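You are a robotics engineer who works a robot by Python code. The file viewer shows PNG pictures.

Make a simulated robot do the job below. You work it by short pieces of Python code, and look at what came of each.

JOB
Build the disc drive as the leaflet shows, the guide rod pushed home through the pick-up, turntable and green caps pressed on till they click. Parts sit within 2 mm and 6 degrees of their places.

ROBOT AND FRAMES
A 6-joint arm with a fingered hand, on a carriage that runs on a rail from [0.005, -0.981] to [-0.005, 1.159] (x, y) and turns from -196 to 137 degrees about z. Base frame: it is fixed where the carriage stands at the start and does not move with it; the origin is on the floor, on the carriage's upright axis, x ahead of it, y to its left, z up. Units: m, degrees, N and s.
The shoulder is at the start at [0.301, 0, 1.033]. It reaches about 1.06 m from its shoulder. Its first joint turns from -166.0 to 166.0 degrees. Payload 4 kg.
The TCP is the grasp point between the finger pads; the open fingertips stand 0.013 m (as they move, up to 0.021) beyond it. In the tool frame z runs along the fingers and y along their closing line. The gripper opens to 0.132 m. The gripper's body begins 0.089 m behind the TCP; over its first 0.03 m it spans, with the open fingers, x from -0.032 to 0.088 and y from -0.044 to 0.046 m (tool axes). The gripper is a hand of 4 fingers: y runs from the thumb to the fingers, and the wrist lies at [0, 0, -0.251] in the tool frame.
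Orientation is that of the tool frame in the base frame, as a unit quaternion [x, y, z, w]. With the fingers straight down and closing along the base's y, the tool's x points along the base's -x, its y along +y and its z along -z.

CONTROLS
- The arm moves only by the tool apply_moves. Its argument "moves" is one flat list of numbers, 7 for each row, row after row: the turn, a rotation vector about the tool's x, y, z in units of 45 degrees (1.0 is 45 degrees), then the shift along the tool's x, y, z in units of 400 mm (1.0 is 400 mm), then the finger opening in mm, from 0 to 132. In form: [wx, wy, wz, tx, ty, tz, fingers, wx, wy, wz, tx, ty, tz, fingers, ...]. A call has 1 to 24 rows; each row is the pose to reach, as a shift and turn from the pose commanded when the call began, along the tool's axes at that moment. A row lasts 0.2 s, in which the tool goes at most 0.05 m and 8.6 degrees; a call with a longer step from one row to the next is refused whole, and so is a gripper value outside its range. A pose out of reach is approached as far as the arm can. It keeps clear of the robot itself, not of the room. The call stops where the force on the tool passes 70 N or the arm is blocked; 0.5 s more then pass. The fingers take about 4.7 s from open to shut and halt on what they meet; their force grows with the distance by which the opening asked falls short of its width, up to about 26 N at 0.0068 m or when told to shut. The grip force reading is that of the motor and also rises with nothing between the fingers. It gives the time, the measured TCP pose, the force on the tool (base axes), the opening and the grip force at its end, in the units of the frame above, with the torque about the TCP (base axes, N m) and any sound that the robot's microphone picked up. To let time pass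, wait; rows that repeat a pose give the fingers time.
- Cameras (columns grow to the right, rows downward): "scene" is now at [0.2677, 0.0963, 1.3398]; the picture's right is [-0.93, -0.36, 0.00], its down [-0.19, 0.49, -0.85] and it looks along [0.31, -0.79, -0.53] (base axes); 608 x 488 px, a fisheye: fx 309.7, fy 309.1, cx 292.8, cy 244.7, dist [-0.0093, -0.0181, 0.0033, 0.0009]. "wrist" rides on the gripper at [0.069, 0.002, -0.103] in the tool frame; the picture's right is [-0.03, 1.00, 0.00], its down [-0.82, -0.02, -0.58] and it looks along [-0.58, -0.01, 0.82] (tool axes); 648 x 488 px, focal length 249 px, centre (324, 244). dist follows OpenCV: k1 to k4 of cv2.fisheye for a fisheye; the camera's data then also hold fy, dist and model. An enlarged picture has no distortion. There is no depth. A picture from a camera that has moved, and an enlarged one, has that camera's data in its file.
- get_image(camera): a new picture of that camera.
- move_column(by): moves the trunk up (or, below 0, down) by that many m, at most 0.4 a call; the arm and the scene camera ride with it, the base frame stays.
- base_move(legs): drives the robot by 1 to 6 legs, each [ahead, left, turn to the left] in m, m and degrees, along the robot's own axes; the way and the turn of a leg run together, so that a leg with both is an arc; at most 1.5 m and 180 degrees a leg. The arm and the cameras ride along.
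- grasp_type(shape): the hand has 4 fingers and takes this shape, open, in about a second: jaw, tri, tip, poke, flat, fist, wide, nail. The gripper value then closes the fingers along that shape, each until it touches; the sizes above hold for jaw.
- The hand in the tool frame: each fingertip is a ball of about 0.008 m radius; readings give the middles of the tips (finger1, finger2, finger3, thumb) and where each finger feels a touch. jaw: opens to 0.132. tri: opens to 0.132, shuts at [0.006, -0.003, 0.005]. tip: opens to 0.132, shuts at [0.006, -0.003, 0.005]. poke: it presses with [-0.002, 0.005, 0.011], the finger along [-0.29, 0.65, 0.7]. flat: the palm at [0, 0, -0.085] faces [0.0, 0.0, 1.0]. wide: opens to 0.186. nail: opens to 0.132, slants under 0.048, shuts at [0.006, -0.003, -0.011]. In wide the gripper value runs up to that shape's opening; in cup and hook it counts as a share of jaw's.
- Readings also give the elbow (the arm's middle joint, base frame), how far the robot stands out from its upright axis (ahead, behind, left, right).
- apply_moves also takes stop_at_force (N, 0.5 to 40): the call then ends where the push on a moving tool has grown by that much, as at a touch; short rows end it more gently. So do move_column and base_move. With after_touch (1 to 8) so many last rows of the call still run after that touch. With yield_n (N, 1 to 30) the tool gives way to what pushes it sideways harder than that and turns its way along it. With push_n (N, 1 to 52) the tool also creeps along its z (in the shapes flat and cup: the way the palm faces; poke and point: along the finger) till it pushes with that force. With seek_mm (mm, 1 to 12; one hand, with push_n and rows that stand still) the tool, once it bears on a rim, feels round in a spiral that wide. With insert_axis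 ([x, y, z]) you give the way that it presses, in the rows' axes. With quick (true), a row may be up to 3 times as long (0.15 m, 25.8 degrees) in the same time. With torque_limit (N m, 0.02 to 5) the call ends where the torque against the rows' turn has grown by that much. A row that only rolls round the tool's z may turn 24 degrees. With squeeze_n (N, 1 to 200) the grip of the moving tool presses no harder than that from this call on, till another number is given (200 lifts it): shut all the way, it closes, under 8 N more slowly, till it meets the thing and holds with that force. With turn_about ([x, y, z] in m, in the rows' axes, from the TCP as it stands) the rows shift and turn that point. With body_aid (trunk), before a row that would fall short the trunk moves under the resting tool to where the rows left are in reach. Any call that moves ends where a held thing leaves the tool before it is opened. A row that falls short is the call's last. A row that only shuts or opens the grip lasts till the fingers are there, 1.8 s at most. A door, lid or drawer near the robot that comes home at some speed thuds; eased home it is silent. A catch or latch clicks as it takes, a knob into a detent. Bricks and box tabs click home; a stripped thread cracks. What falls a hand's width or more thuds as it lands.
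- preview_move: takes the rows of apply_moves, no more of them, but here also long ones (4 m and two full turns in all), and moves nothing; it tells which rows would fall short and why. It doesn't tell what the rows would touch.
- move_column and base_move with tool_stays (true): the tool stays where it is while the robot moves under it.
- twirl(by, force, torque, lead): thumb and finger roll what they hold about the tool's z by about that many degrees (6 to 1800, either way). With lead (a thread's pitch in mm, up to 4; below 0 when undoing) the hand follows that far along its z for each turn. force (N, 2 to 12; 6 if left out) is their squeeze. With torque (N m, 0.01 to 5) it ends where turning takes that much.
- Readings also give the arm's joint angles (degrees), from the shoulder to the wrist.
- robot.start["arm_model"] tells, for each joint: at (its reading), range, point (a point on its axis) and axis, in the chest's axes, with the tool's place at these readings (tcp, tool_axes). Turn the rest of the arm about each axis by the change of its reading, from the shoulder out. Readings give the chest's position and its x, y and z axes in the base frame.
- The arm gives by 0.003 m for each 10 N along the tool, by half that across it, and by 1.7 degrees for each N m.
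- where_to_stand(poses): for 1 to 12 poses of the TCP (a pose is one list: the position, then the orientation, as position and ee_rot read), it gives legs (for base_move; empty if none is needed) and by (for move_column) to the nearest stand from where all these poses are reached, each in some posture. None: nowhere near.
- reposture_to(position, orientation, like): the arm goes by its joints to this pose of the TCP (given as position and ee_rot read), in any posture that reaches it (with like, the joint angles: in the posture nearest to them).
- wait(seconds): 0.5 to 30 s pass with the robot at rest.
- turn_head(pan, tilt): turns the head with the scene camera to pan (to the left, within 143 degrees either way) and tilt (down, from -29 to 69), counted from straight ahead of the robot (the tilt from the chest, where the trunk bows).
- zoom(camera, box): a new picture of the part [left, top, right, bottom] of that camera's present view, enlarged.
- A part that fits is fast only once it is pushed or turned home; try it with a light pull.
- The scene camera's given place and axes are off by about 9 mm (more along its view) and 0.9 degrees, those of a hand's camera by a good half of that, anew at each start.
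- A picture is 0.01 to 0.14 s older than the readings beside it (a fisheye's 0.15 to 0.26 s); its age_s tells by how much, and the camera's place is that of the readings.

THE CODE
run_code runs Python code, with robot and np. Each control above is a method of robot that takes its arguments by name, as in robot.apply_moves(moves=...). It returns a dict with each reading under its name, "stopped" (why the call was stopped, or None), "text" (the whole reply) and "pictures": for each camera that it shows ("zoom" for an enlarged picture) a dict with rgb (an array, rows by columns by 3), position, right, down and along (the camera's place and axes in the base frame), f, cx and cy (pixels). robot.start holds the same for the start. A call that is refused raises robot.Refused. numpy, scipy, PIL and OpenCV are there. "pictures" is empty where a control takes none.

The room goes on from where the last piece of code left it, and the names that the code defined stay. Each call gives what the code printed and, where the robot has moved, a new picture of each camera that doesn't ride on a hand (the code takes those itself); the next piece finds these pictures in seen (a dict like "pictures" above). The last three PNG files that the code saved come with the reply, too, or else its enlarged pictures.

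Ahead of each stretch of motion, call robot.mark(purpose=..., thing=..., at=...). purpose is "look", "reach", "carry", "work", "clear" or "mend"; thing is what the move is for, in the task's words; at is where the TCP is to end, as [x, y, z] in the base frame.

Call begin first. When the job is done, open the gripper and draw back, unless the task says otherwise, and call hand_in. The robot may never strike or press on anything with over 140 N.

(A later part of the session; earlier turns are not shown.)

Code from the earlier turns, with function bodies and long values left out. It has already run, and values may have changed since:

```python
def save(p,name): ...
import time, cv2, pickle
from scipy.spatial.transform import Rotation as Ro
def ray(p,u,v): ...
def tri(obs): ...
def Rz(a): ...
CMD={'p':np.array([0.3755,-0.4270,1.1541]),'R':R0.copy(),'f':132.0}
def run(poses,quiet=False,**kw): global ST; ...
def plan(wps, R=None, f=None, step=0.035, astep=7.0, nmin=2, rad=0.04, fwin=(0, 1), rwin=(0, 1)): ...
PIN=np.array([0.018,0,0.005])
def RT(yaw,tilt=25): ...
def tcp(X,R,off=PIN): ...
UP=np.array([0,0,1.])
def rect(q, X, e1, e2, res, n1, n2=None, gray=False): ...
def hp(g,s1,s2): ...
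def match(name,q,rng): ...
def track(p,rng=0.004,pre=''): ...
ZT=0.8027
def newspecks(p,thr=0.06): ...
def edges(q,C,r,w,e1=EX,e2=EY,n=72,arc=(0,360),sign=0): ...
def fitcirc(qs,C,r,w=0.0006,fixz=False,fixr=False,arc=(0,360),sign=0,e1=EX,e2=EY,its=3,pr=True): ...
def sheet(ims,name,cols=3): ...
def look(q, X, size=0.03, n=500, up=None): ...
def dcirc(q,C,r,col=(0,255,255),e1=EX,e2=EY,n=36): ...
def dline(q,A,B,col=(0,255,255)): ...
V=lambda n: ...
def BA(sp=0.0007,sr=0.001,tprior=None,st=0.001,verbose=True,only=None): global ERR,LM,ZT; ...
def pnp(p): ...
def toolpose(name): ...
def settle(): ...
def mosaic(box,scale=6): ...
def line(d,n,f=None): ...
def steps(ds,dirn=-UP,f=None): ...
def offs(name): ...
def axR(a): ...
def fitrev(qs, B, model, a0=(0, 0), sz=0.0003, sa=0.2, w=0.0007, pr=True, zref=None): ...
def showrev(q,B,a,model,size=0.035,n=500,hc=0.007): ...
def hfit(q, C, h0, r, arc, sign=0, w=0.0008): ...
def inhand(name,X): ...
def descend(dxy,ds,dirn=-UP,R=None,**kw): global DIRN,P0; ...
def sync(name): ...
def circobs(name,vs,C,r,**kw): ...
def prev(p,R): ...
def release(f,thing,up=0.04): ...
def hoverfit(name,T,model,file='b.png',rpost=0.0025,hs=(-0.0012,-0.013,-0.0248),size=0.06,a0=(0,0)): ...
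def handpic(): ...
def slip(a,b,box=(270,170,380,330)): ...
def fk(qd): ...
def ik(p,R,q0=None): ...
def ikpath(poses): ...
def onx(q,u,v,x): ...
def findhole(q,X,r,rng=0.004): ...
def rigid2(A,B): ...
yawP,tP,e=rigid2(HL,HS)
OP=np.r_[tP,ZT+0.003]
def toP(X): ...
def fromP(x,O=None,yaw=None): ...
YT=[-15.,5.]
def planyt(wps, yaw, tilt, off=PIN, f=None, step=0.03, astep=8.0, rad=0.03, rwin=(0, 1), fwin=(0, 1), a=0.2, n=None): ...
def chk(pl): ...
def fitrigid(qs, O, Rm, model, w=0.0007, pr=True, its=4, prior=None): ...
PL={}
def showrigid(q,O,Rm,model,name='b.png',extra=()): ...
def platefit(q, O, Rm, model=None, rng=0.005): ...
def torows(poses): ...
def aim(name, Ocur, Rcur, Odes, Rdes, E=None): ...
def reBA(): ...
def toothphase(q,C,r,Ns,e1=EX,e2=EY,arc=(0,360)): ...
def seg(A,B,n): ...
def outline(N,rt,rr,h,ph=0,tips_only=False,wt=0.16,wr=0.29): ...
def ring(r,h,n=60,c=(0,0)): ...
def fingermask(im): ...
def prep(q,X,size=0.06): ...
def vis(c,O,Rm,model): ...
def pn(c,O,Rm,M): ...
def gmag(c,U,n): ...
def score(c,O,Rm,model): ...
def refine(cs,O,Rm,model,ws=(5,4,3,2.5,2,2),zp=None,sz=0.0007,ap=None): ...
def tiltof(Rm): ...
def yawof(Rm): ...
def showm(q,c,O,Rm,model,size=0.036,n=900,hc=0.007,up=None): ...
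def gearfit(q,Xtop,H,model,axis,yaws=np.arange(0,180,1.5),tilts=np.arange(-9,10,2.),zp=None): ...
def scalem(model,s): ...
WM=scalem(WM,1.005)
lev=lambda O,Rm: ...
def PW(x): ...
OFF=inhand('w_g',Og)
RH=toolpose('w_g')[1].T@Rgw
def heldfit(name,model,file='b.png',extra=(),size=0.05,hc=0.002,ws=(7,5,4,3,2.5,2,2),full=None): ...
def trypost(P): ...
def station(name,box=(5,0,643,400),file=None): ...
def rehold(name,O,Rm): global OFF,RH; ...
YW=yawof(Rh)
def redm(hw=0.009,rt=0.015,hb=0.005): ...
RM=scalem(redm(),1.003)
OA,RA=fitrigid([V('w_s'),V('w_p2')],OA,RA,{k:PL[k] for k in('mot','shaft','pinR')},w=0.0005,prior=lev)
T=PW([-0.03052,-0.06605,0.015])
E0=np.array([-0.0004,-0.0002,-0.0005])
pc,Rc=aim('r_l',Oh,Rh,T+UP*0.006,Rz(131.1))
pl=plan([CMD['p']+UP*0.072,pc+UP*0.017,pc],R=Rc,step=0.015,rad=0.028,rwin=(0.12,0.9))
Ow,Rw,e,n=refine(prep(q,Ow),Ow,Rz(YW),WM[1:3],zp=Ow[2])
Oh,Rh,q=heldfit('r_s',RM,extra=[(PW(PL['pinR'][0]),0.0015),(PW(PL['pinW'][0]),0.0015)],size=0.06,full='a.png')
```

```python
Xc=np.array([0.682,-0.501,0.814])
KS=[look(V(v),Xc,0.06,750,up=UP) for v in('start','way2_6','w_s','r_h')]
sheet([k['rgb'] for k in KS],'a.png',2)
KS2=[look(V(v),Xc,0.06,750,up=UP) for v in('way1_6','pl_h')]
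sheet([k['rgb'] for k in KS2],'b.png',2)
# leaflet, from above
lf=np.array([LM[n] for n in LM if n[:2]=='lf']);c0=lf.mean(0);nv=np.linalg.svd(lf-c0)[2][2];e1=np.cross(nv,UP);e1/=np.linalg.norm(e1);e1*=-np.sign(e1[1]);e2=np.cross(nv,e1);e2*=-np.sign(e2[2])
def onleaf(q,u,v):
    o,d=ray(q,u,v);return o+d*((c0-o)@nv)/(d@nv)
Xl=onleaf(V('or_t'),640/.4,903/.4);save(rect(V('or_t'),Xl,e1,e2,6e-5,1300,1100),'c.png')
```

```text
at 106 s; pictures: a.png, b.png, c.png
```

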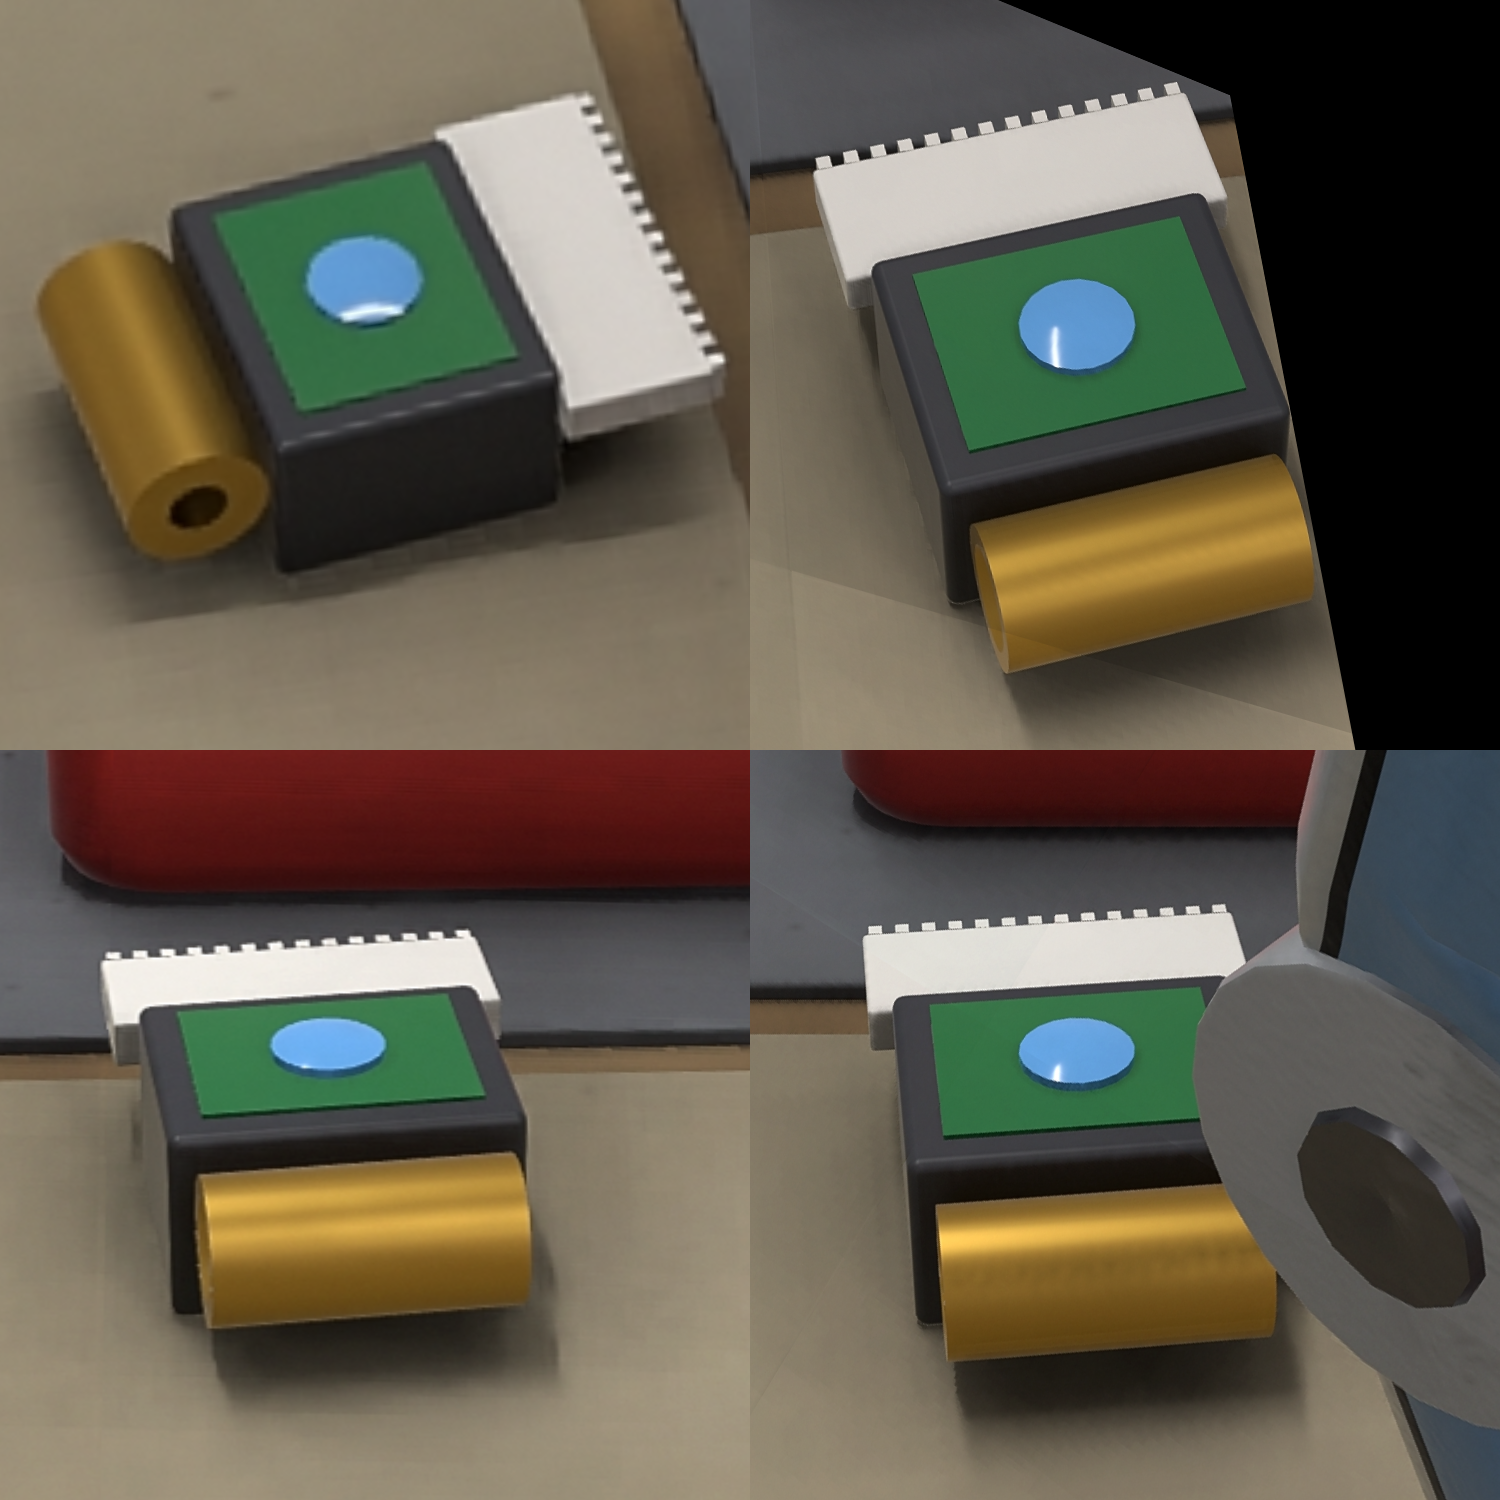

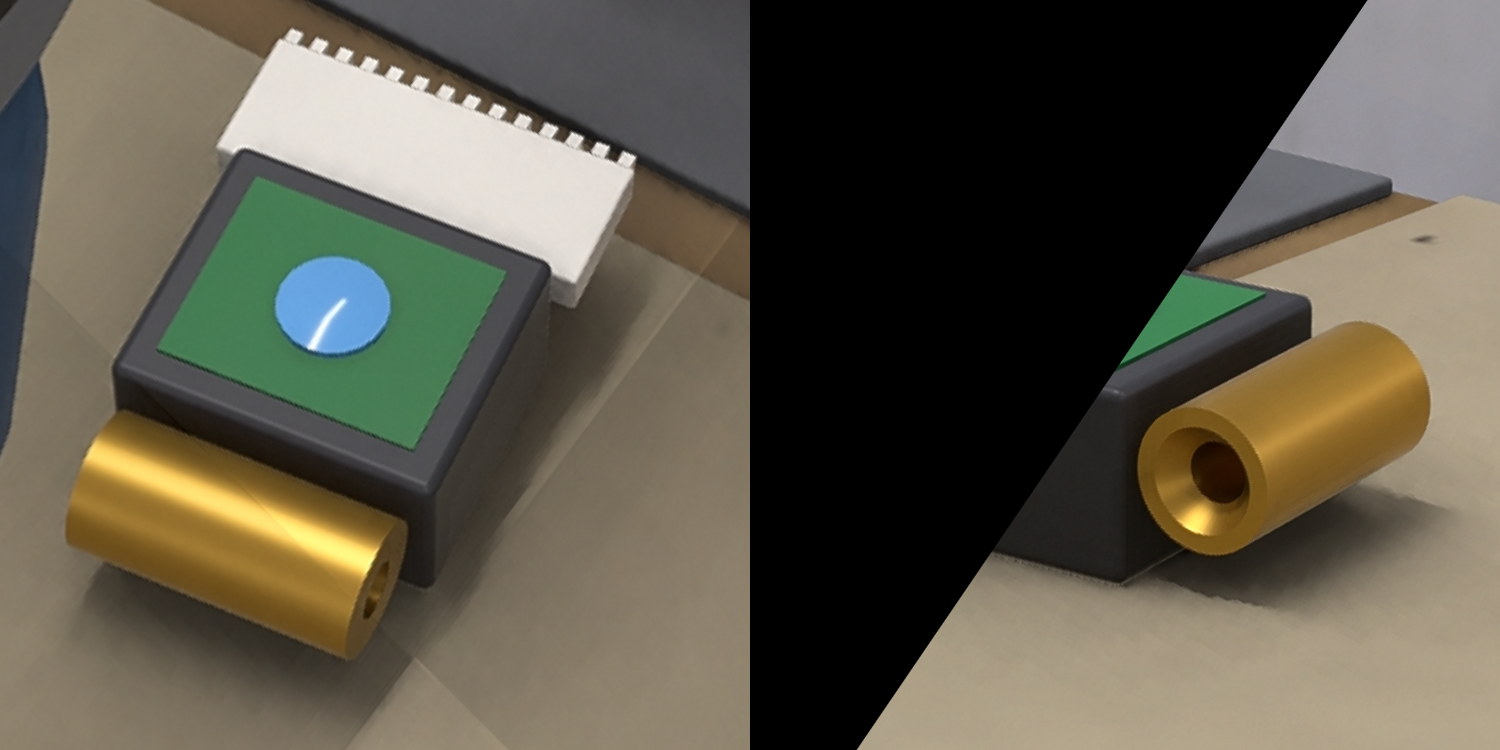

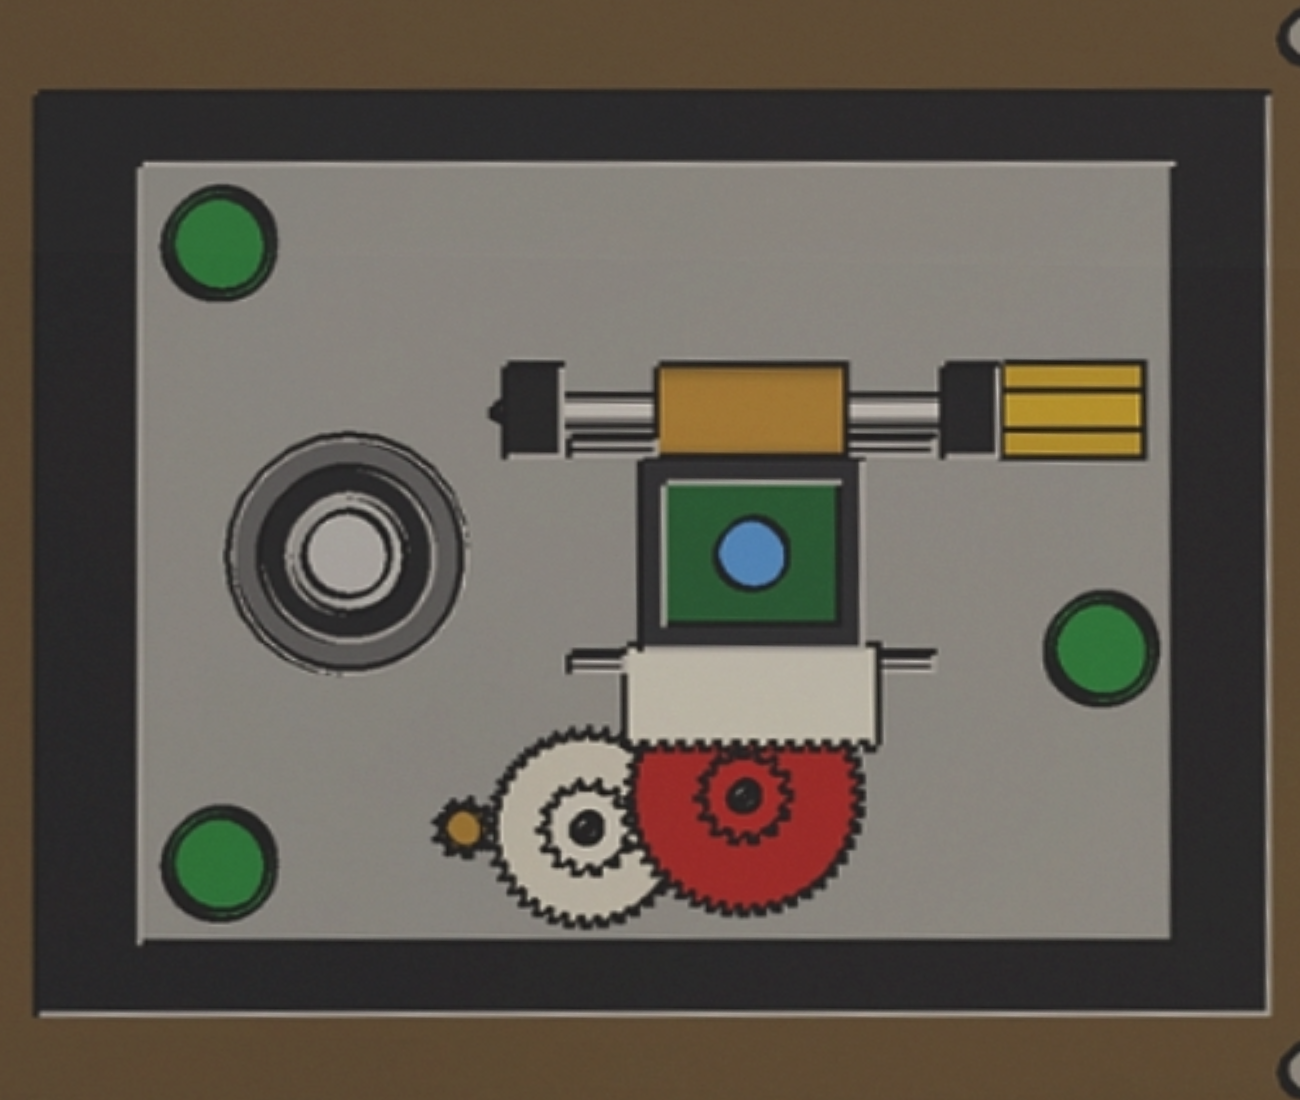

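```python
K0,K1,K2,K3=KS;K4,K5=KS2
ft={'g_sl_R':[(K0,215,213),(K1,969-750,450),(K2,203,1115-750),(K3,944-750,1135-750),(K4,158,350)],
'g_sl_L':[(K0,300,411),(K1,1245-750,388),(K2,486,1095-750),(K4,414,449)],
'g_rk_R':[(K0,426,161),(K1,913-750,275),(K2,178,1012-750),(K3,930-750,1004-750),(K4,257,177)],
'g_rk_L':[(K0,518,357),(K1,1180-750,217),(K2,448,994-750),(K4,506,272)],
'tooth_R':[(K1,823-750,156),(K2,113,952-750),(K3,875-750,926-750),(K4,296,30)],
'tooth_L':[(K1,1170-750,83),(K2,463,930-750),(K3,1218-750,904-750),(K4,630,153)],
'bot_sl_R':[(K1,951-750,602),(K2,175,1313-750),(K3,920-750,1324-750),(K5,1123-750,583)],
'top_sl_R':[(K1,950-750,487),(K2,175,1138-750),(K3,918-750,1160-750),(K5,1120-750,394)],
'rack_in_R':[(K1,846-750,279),(K2,113,1026-750),(K3,870-750,1014-750)],
'rack_in_R_b':[(K1,848-750,307),(K2,115,1063-750),(K3,872-750,1049-750)]}
KX={k:tri(o) for k,o in ft.items()}
g=np.array([KX[k][0] for k in('g_sl_R','g_sl_L','g_rk_R','g_rk_L')]);vv=KX['tooth_L'][0]-KX['tooth_R'][0]+g[1]-g[0]+g[3]-g[2]
yawK=np.degrees(np.arctan2(vv[1],vv[0]))-90;OK_=np.r_[g.mean(0)[:2],ZT];print(OK_,yawK)
for k,(X,e) in KX.items(): print(k,((X-OK_)@Rz(yawK)*1e3).round(2),round(max(e)*1e3,2))
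RK=Rz(yawK)
c,rr=fitcirc([V('pl_h')],OK_+RK@[0.018,-0.012,0.009],0.006,w=0.0012,e1=UP,e2=RK[:,0],fixz=True);print((c-OK_)@RK*1e3)
c,rr=fitcirc([V('start')],OK_+RK@[0.018,0.012,0.009],0.0024,w=0.001,e1=UP,e2=RK[:,0],fixz=True);print((c-OK_)@RK*1e3)
# bracket holes
Rq=Rz(yawP);OPq,Rq=fitrigid([V('or_h6'),V('pl_h')],OP+[0.0008,-0.0002,0],Rq,{k:PL[k] for k in('mot','shaft','pinW','pinR','hR')},w=0.0005)
for v_ in(-0.036,-0.091):
    c,rr=fitcirc([V('or_h6')],OPq+Rq@[0.018,v_,0.009],0.006,w=0.0012,e1=UP,e2=Rq[:,0],fixz=True,arc=(-110,60));print((c-OPq)@Rq*1e3)
print('tray',[tri([(V('way1'),*a),(V('r_s'),b[0]/.4,b[1]/.4)])[0] for a,b in(((318,350),(590,860)),((412,600),(748,858)))])
def bright(im,g=0.5): return (255*(im/255.)**g).astype(np.uint8)
sheet([bright(look(V('or_h6'),OPq+Rq@[0.018,-0.036,0.008],0.025,500,UP)['rgb']),bright(look(V('or_h6'),OPq+Rq@[0.018,-0.091,0.008],0.025,500,UP)['rgb']),bright(look(V('b1_h'),OPq+Rq@[0.018,-0.098,0.008],0.025,500,UP)['rgb']),bright(look(V('b2_h'),OPq+Rq@[0.018,-0.043,0.008],0.025,500,UP)['rgb']),bright(look(V('r_s'),PW([0.013,-0.044,0.003]),0.02,500,UP)['rgb']),bright(look(V('w_s'),PW([-0.0,-0.044,0.003]),0.05,500,UP)['rgb'])],'a.png')
```

```text
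[ 0.6857 -0.5009  0.804 ] -262.9558682402926
g_sl_R [  8.98 -11.03  16.49] 0.34
g_sl_L [ 9.08 11.   16.56] 0.15
g_rk_R [ -9.06 -11.03  16.49] 0.17
g_rk_L [-9.   11.05 16.49] 0.15
tooth_R [-24.78 -14.94  14.73] 0.13
tooth_L [-24.94  15.    14.62] 0.15
bot_sl_R [ 11.78 -13.73   0.55] 0.21
top_sl_R [ 11.3  -13.21  15.71] 0.23
rack_in_R [-12.06 -15.95  14.02] 0.1
rack_in_R_b [-11.88 -15.98  10.69] 0.11
circle [ 0.6954 -0.4816  0.8136] r mm 5.85 med px 0.12
[ 17.9422 -12.       9.508 ]
circle [ 0.6716 -0.4846  0.8136] r mm 2.40 med px 0.00
[17.9565 12.      9.5944]
O [ 877.37 -263.27  807.09] ypr [166.68   0.12   0.07] [('mot', 0.6), ('shaft', 0.5), ('pinW', 0.3), ('pinR', 0.6), ('hR', 0.6), ('mot', 0.6), ('shaft', 0.3), ('pinW', 0.4), ('pinR', 0.2), ('hR', 0.7)]
circle [ 0.8681 -0.2241  0.8165] r mm 5.82 med px 0.15
[ 18.0605 -35.9994   9.5207]
circle [ 0.8808 -0.1706  0.8165] r mm 5.81 med px 0.07
[ 18.0406 -90.9993   9.5858]
tray [array([ 0.6254, -0.5575,  0.8351]), array([ 0.7092, -0.5707,  0.831 ])]
at 106 s; pictures: a.png
```

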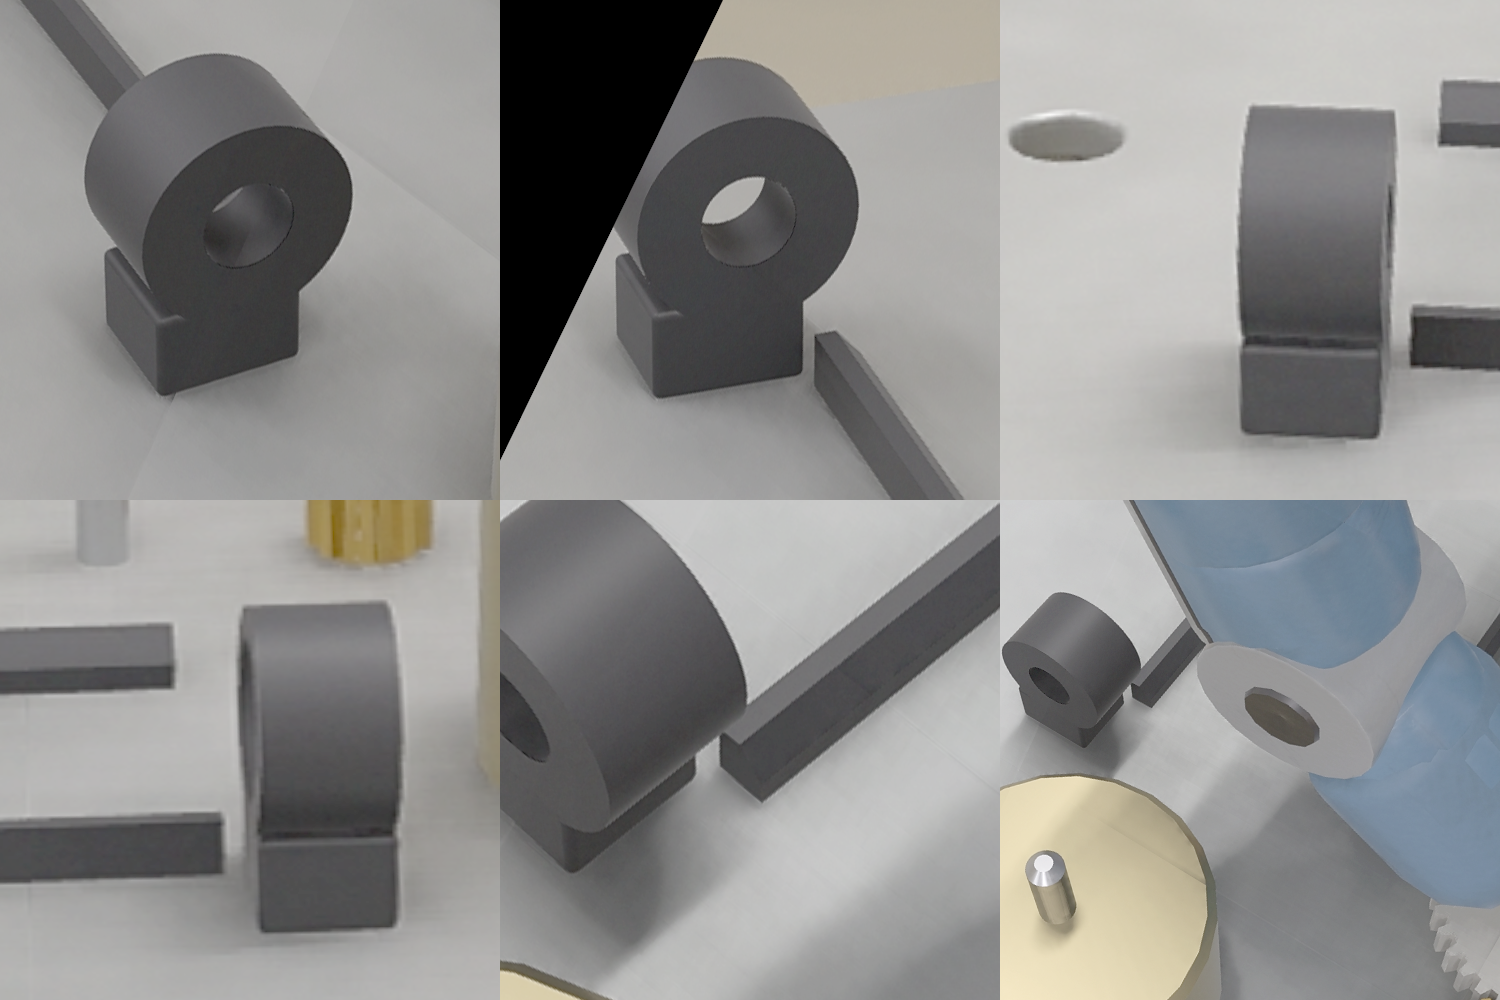

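```python
YR=yawof(Rh)
yk=yawK+180;Rg=RT(yk,31);G=OK_+RK@[-0.0015,0,0.0113]
CMD['f']=19
pl=plan([CMD['p']+UP*0.028,tcp(np.r_[G[:2],0.885],Rg),tcp(G+UP*0.022,Rg)-E0],R=Rg,f=36,step=0.026,rad=0.03,rwin=(0.15,0.85),fwin=(0.25,0.7));CMD['f']=0
chk(pl);print([((p+R@PIN).round(3),(p+R@[0.088,0,-0.089]).round(3)) for p,R,f in pl])
release(19,'red gear',0.028)
robot.mark(purpose='reach',thing='pick-up',at=tcp(G,Rg).tolist())
r=run(pl)
q=station('k_h',file='a.png')
```

```text
rows 14 max step mm 24.068626404984208 deg 2.9652953687138193
q end [ 46.2  36.7   0.  107.8 -62.3  20.4   3.4   0. ] max dq [1.4 2.3 0.  1.5 8.3 2.  7.4 0. ] min [ 36.   23.8   0.  107.6 -62.3  20.4 -34.9   0. ] max [ 46.2  36.7   0.  117.7 -10.2  33.3   3.4   0. ]
every row is in reach
fingertips at the last pose, as now bent (base frame): [[0.701, -0.501, 0.836], [0.696, -0.531, 0.856], [0.684, -0.533, 0.856], [0.674, -0.504, 0.836]]
[(array([ 0.696, -0.302,  0.867]), array([ 0.685, -0.218,  0.949])), (array([ 0.696, -0.302,  0.878]), array([ 0.685, -0.218,  0.959])), (array([ 0.695, -0.313,  0.889]), array([ 0.684, -0.23 ,  0.971])), (array([ 0.694, -0.336,  0.891]), array([ 0.683, -0.25 ,  0.97 ])), (array([ 0.693, -0.361,  0.89 ]), array([ 0.681, -0.271,  0.964])), (array([ 0.692, -0.385,  0.889]), array([ 0.68 , -0.292,  0.958])), (array([ 0.691, -0.41 ,  0.888]), array([ 0.678, -0.313,  0.952])), (array([ 0.689, -0.435,  0.887]), array([ 0.677, -0.334,  0.946])), (array([ 0.688, -0.459,  0.886]), array([ 0.675, -0.356,  0.94 ])), (array([ 0.687, -0.484,  0.884]), array([ 0.674, -0.378,  0.932])), (array([ 0.686, -0.501,  0.869]), array([ 0.673, -0.393,  0.913])), (array([ 0.686, -0.502,  0.852]), array([ 0.673, -0.395,  0.896])), (array([ 0.686, -0.502,  0.841]), array([ 0.673, -0.395,  0.886])), (array([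 0.686, -0.502,  0.838]), array([ 0.673, -0.395,  0.882]))]
t 110.2 pos [0.6877, -0.515, 0.8489] err(mm) [-0.2 -0.  -2.5] rot err [ 0.11  0.04 -0.24] F [-0.6, 0.4, -0.5] T [-0.01, 0.01, -0.01] open 0.0358 gf 0.1 stopped None
    fingertips: [[0.018, 0.0259, 0.0041], [-0.0182, 0.0267, 0.0053], [-0.0188, -0.0256, 0.0047], [0.0189, -0.0256, 0.0052]]
    joint angles: [46.1, 36.7, 0.0, 108.0, -62.6, 20.5, 4.0]
    joints allow a turn about the tool's z of: [170.0, -170.0]
k_h {'tb': 4, 'post': 0} n 4 out 0 med 0.30 d [ 0.02 -0.01  0.03] [-1.  -1.4  0.2] | tcp-cmd mm [-0.64 -0.34 -1.49] rot [ 0.05  0.07 -0.15]
at 110 s; pictures: scene, a.png
```

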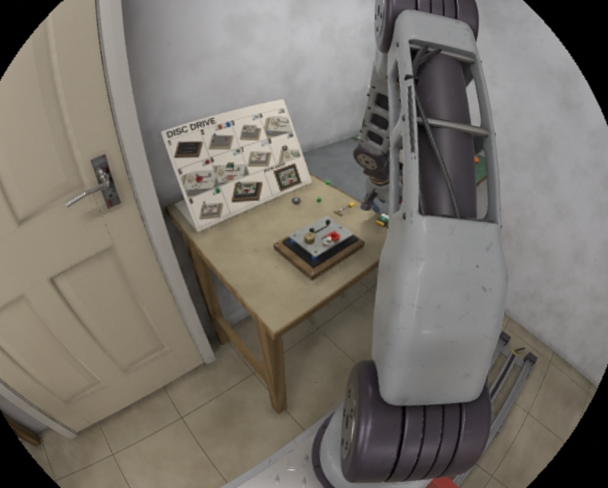

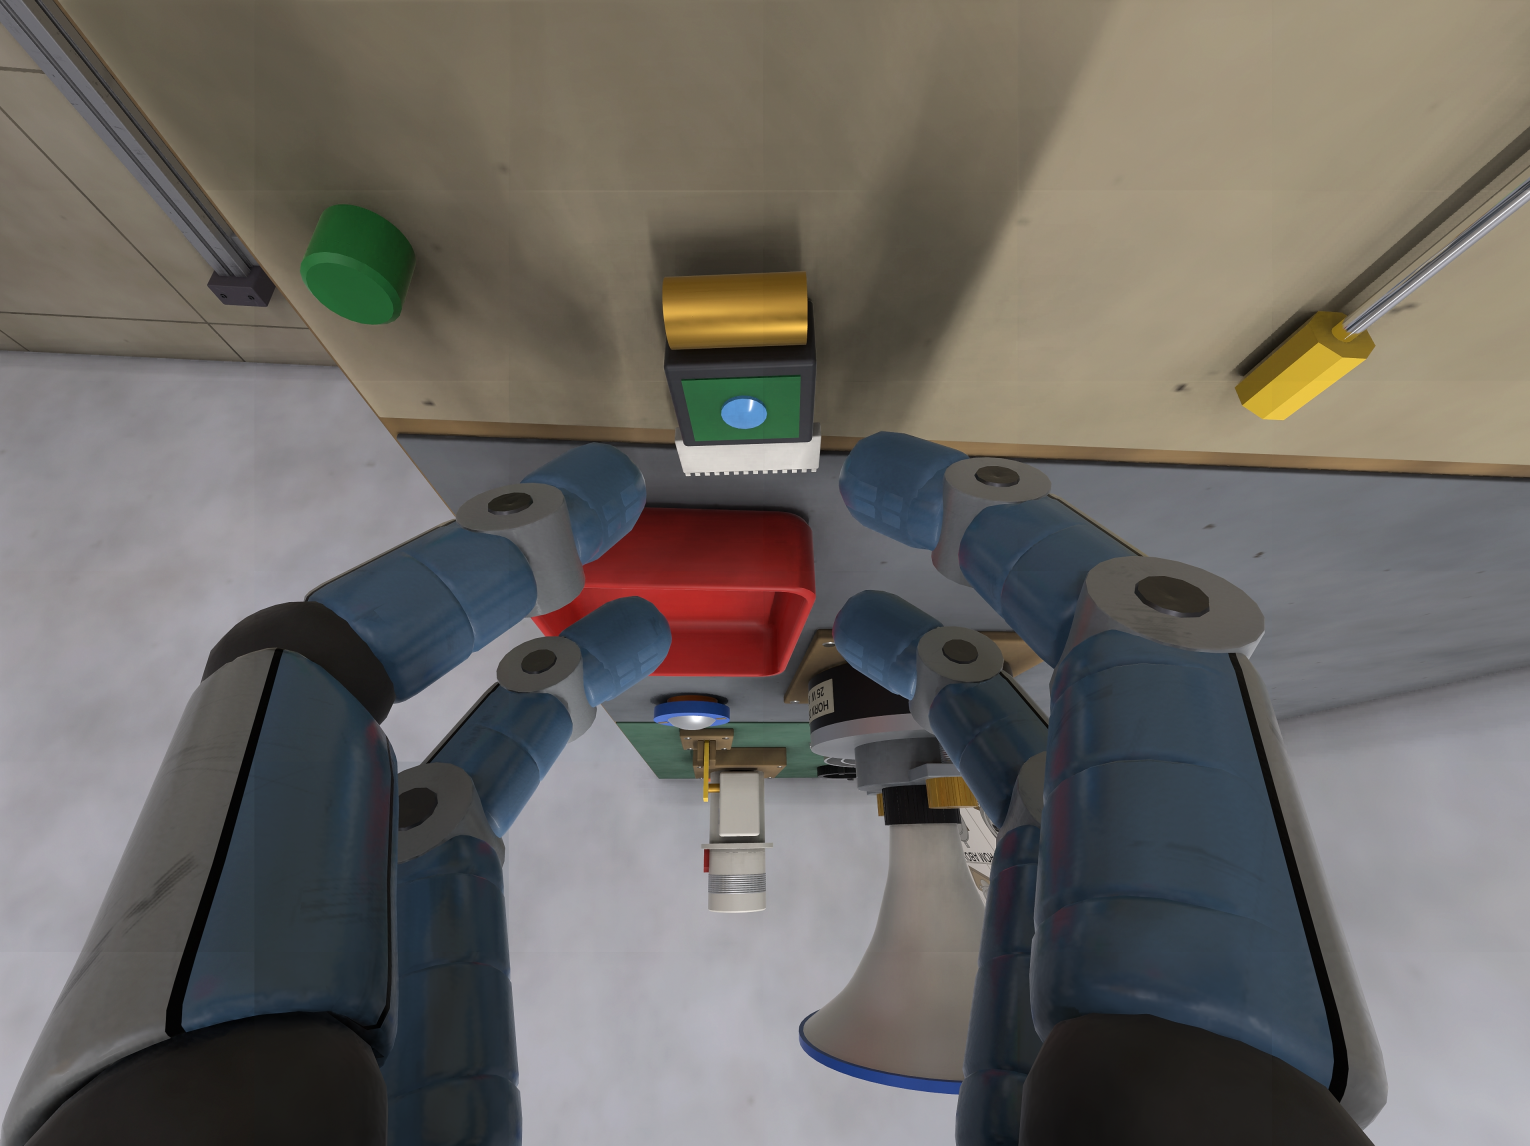

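```python
def pickmodel(cam):
    m=lambda *a:np.array(a)*1e-3;S=[]
    g=[m(9,-11,16.5),m(9,11,16.5),m(-9,11,16.5),m(-9,-11,16.5)]
    for i in range(4): S+=seg(g[i],g[(i+1)%4],24)
    for k in range(14):
        v=-15+k*30/13;S+=seg(m(-24.9,v-0.55,14.6),m(-24.9,v+0.55,14.6),2)+seg(m(-24.9,v-0.55,14.6),m(-24,v-0.55,14.6),1)+seg(m(-24.9,v+0.55,14.6),m(-24,v+0.55,14.6),1)
    d=cam-m(18,0,9.5);a0=np.arctan2(d[2],d[0]);rs=5.85;da=np.arccos(rs*1e-3/np.hypot(d[0],d[2]))
    P=lambda a,v:m(18+rs*np.cos(a),v,9.5+rs*np.sin(a))
    for s in(-1,1):
        S+=seg(P(a0+s*da,-12),P(a0+s*da,12),24)
        for a in np.linspace(a0-da*0.9,a0+da*0.9,16): S.append(np.r_[P(a,12*s),-np.sin(a),0,np.cos(a)])
    return [(np.array(S),None)]
def fingermask(im):
    b=cv2.GaussianBlur(im,(0,0),1.2).astype(float);return cv2.dilate(((b[...,2]>1.3*b[...,0]+8)&(b[...,2]>1.12*b[...,1])).astype(np.uint8),np.ones((7,7),np.uint8))>0
def pickfit(q,O,Rm,zp=None,ap=None,ws=(12,9,7,5,4,3,2,2)):
    global KM
    KM=pickmodel(Rm.T@(q['position']-O));c=prep(q,O+UP*0.01,0.07);O,Rm,e,n=refine(c,O,Rm,KM,ws=ws,zp=zp,ap=ap)
    print('pick-up',(O*1e3).round(2),tiltof(Rm),round(yawof(Rm),2),'med %.2f n %d'%(e,n));return O,Rm,c
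Oa,Ra,ca=pickfit(q,OK_,RK);save(showm(q,ca,Oa,Ra,KM,0.06,800,0.01),'a.png')
assert np.linalg.norm(Oa-OK_)<0.002
E0=np.array([-0.0003,-0.0003,-0.0009])
r=run(plan([tcp(G+UP*0.0003,Rg)-E0],step=0.007,f=32),stop_at_force=4)
q=station('k_g0');p,R=toolpose('k_g0');Oa,Ra,ca=pickfit(q,Oa,Ra);print('pinch in body',Ra.T@(p+R@PIN-Oa)*1e3)
save(showm(q,ca,Oa,Ra,KM,0.07,800,0.01),'b.png')
```

```text
pick-up [ 685.69 -500.77  804.22] [0.13 0.07] 97.07 med 0.36 n 232
t 111.6 pos [0.6881, -0.5151, 0.8293] err(mm) [ 0.3 -0.2 -0.8] rot err [ 0.11  0.04 -0.24] F [0.6, -0.6, -0.3] T [-0.03, 0.0, -0.05] open 0.0324 gf 0.0 stopped None
    fingertips: [[0.0188, 0.0248, 0.0054], [-0.0181, 0.024, 0.0055], [-0.0182, -0.0236, 0.0051], [0.0178, -0.0237, 0.0051]]
    joint angles: [46.1, 38.8, 0.0, 108.1, -68.1, 19.5, 9.8]
    joints allow a turn about the tool's z of: [160.0, -180.0]
k_g0 {'tb': 5, 'post': 0} n 5 out 0 med 0.63 d [-0.09  0.09 -0.07] [-1.  -0.3  0.4] | tcp-cmd mm [-0.4  -0.85 -0.53] rot [ 0.03  0.12 -0.18]
pick-up [ 685.75 -500.66  804.25] [0.07 0.13] 97.0 med 0.37 n 232
pinch in body [-2.2494  0.2193 11.7899]
at 112 s; pictures: scene, a.png, b.png
```

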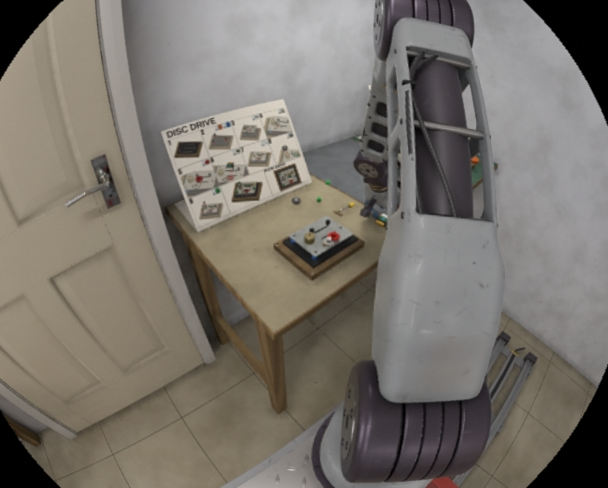

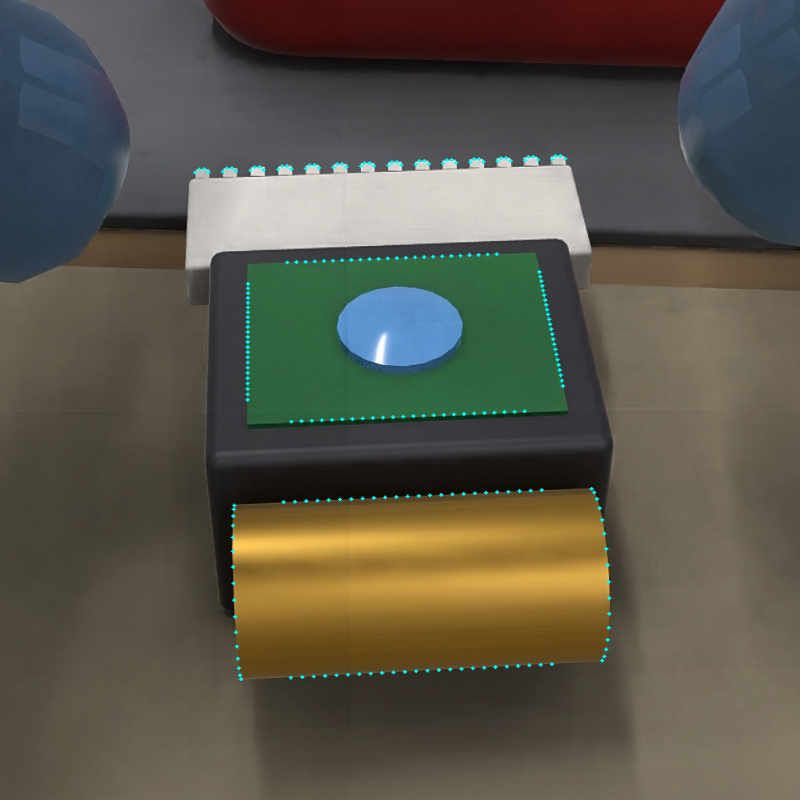

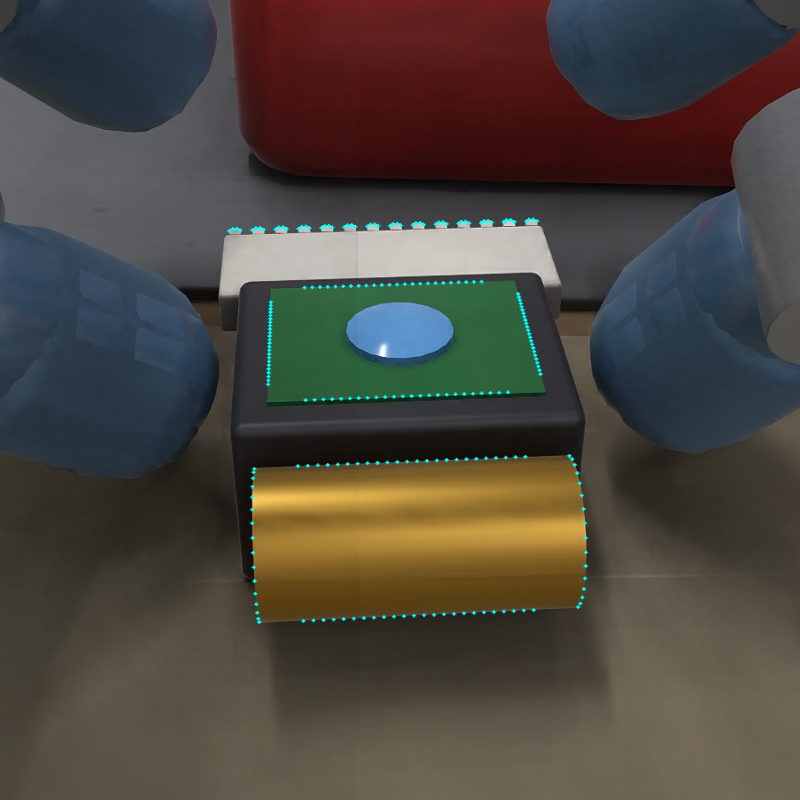

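```python
r=run([(CMD['p'],CMD['R'],0)],squeeze_n=12)
q=station('k_g');Og,Rgk,cg=pickfit(q,Oa,Ra);rehold('k_g',Og,Rgk);print(OFF)
save(showm(q,cg,Og,Rgk,KM,0.07,800,0.01),'a.png')
OA,RA=fitrigid([V('r_s')],OA,RA,{k:PL[k] for k in('mot','shaft','pinW')},w=0.0005,prior=lev)
T=PW([0,-0.067,0])
pc,Rc=aim('k_g',Og,Rgk,T+UP*0.022,RA)
X0=CMD['p']+CMD['R']@OFF;YT[:]=[yk,31]
pl=planyt([np.r_[X0[:2],0.885],np.r_[T[:2],0.885],pc+Rc@OFF],yawof(RA)-180,31,off=OFF,step=0.022,rwin=(0.08,0.95));chk(pl)
print(np.degrees(Ro.from_matrix(pl[-1][1]@Rc.T).as_rotvec()))
print([((p+R@OFF).round(3),(p+R@[0.088,0,-0.089]).round(3)) for p,R,f in pl])
```

```text
t 113.9 pos [0.688, -0.5151, 0.8294] err(mm) [ 0.2 -0.2 -0.7] rot err [ 0.11  0.04 -0.24] F [0.8, -0.7, 0.3] T [0.02, 0.0, -0.02] open 0.0156 gf 12.1 stopped None
    mean force: [-0.06, -0.01, 0.07]
    fingertips: [[0.0183, 0.02, 0.0056], [-0.0176, 0.0044, 0.0049], [-0.0179, -0.0048, 0.0051], [0.0179, -0.0184, 0.0033]]
    touch: [[0.0184, 0.0145, 0.0042], -, -, [0.0187, -0.0131, 0.0038]]
    joint angles: [46.1, 38.8, 0.0, 108.1, -68.1, 19.5, 9.8]
    joints allow a turn about the tool's z of: [160.0, -180.0]
k_g {'tb': 5, 'post': 0} n 5 out 0 med 0.31 d [-0.13  0.07 -0.03] [-1.1 -0.3  0.2] | tcp-cmd mm [-0.45 -0.91 -0.47] rot [-0.01  0.1  -0.15]
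pick-up [ 685.87 -500.21  805.18] [-1.07  0.02] 96.72 med 0.36 n 230
[0.026  0.0004 0.0129]
O [ 725.5  -235.9   847.12] ypr [ 0.53  0.   -0.  ] [('mot', 0.9), ('shaft', 0.2), ('pinW', 1.1)]
rows 18 max step mm 22.373054851422005 deg 7.7036978892154035
q end [ 29.2  41.   -0.   90.1 -15.2  76.9  67.4   0. ] max dq [2.3 0.9 0.  2.5 5.4 6.6 6.4 0. ] min [ 29.1  34.6  -0.   90.1 -67.6  19.5   4.6   0. ] max [ 46.2  41.   -0.  108.  -15.2  77.4  67.4   0. ]
every row is in reach
fingertips at the last pose, as now bent (base frame): [[0.724, -0.322, 0.88], [0.693, -0.307, 0.898], [0.693, -0.297, 0.898], [0.724, -0.283, 0.881]]
[ 0.1456  1.0646 -0.3202]
[(array([ 0.686, -0.499,  0.808]), array([ 0.673, -0.395,  0.863])), (array([ 0.686, -0.499,  0.815]), array([ 0.674, -0.394,  0.87 ])), (array([ 0.686, -0.499,  0.826]), array([ 0.678, -0.394,  0.882])), (array([ 0.686, -0.499,  0.842]), array([ 0.688, -0.394,  0.898])), (array([ 0.686, -0.499,  0.862]), array([ 0.701, -0.394,  0.918])), (array([ 0.688, -0.489,  0.88 ]), array([ 0.717, -0.388,  0.935])), (array([ 0.692, -0.47 ,  0.885]), array([ 0.734, -0.373,  0.94 ])), (array([ 0.696, -0.45 ,  0.885]), array([ 0.751, -0.36 ,  0.94 ])), (array([ 0.7  , -0.43 ,  0.885]), array([ 0.767, -0.347,  0.94 ])), (array([ 0.705, -0.41 ,  0.885]), array([ 0.781, -0.337,  0.94 ])), (array([ 0.709, -0.389,  0.885]), array([ 0.794, -0.328,  0.94 ])), (array([ 0.713, -0.369,  0.885]), array([ 0.806, -0.32 ,  0.94 ])), (array([ 0.717, -0.349,  0.885]), array([ 0.816, -0.312,  0.94 ])), (array([ 0.721, -0.329,  0.885]), array([ 0.824, -0.306,  0.94 ])), (array([ 0.724, -0.314,  0.884]), array([ 0.829, -0.302,  0.939])), (array([ 0.726, -0.304,  0.879]), array([ 0.832, -0.3  ,  0.934])), (array([ 0.726, -0.303,  0.872]), array([ 0.832, -0.301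,  0.928])), (array([ 0.726, -0.303,  0.87 ]), array([ 0.832, -0.301,  0.925]))]
at 114 s; pictures: scene, a.png
```

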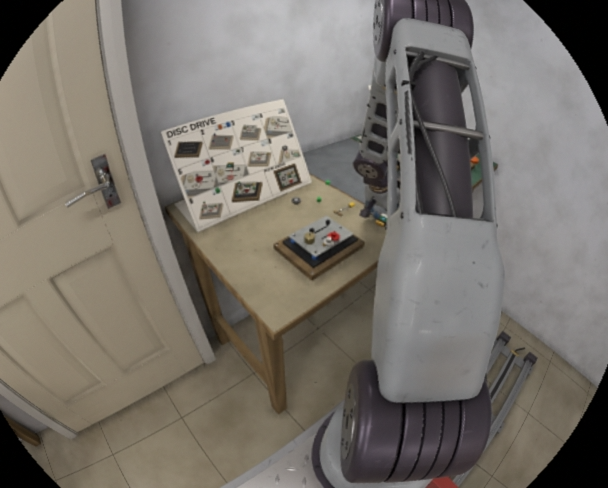

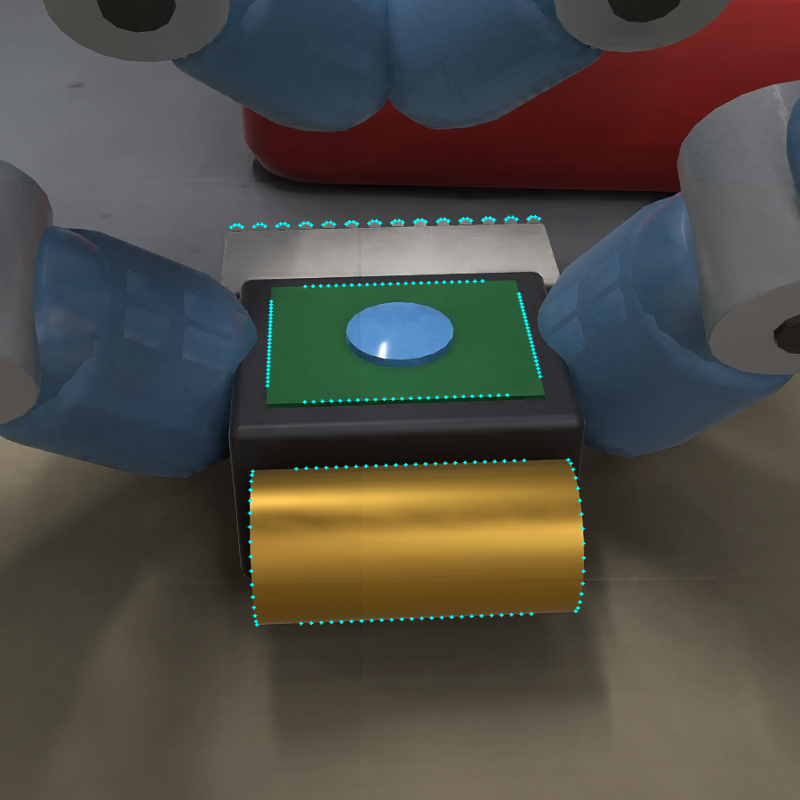

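```python
dR=Ro.from_matrix(Rc@pl[-1][1].T).as_rotvec()
pl2=[]
for k,(p,R,f) in enumerate(pl):
    R2=Ro.from_rotvec(dR*(k+1)/len(pl)).as_matrix()@R;pl2.append((p+R@OFF-R2@OFF,R2,f))
robot.mark(purpose='carry',thing='pick-up',at=(pc-UP*0.022).tolist())
r=run(pl2);YT[:]=[-179.6,30]
def pickheld(name,file='b.png',full='a.png'):
    global OA,RA,T
    q=station(name,file=full);sync(name);p,R=toolpose(name);O,Rm,c=pickfit(q,p+R@OFF,R@RH)
    print('pred',(p+R@OFF)*1e3,'in plate',RA.T@(O-OA)*1e3,'rel yaw',yawof(Rm)-yawof(RA))
    l=showm(q,c,O,Rm,KM,0.1,1200,0.0)
    for u in(-0.0122,0.0148):
        dline(l,PW([u,-0.044,0]),PW([u,-0.09,0]),(255,255,0))
    for v in(-0.036,-0.043,-0.091,-0.098): dcirc(l,PW([0.018,v,0.0095]),0.00585,(255,255,0),e1=UP,e2=RA[:,0],n=24)
    dcirc(l,PW(PL['shaft'][0]),0.0015,(255,255,0),n=12);dcirc(l,PW(PL['pinW'][0]),0.0015,(255,255,0),n=12)
    save(l,file);return O,Rm,q
Oh,Rh,q=pickheld('k_p')
```

```text
t 117.8 pos [0.7117, -0.3023, 0.893] err(mm) [ 1.4  0.  -1.2] rot err [0.03 0.08 0.01] F [0.3, 0.0, -0.5] T [0.0, 0.0, 0.01] open 0.0155 gf 12.0 stopped None
    fingertips: [[0.0183, 0.02, 0.0056], [-0.0176, 0.0044, 0.0049], [-0.0179, -0.0048, 0.0051], [0.0179, -0.0184, 0.0033]]
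    touch: [[0.018, 0.0156, 0.0046], -, -, [0.0173, -0.0128, 0.004]]
    joint angles: [29.3, 40.4, 0.0, 91.0, -15.1, 75.6, 67.1]
    joints allow a turn about the tool's z of: [100.0, -240.0]
k_p {'tb': 8, 'post': 3} n 11 out 0 med 0.45 d [-0.13  0.02  0.02] [-0.5 -0.9  1.5] | tcp-cmd mm [-0.27 -0.95 -0.5 ] rot [0.16 0.09 0.  ]
pick-up [ 725.94 -303.32  869.32] [0.22 0.14] 0.55 med 0.38 n 232
pred [ 726.1185 -303.4809  869.4928] in plate [ -0.1888 -67.4247  22.1987] rel yaw 0.01661843260350815
at 118 s; pictures: scene, a.png, b.png
```

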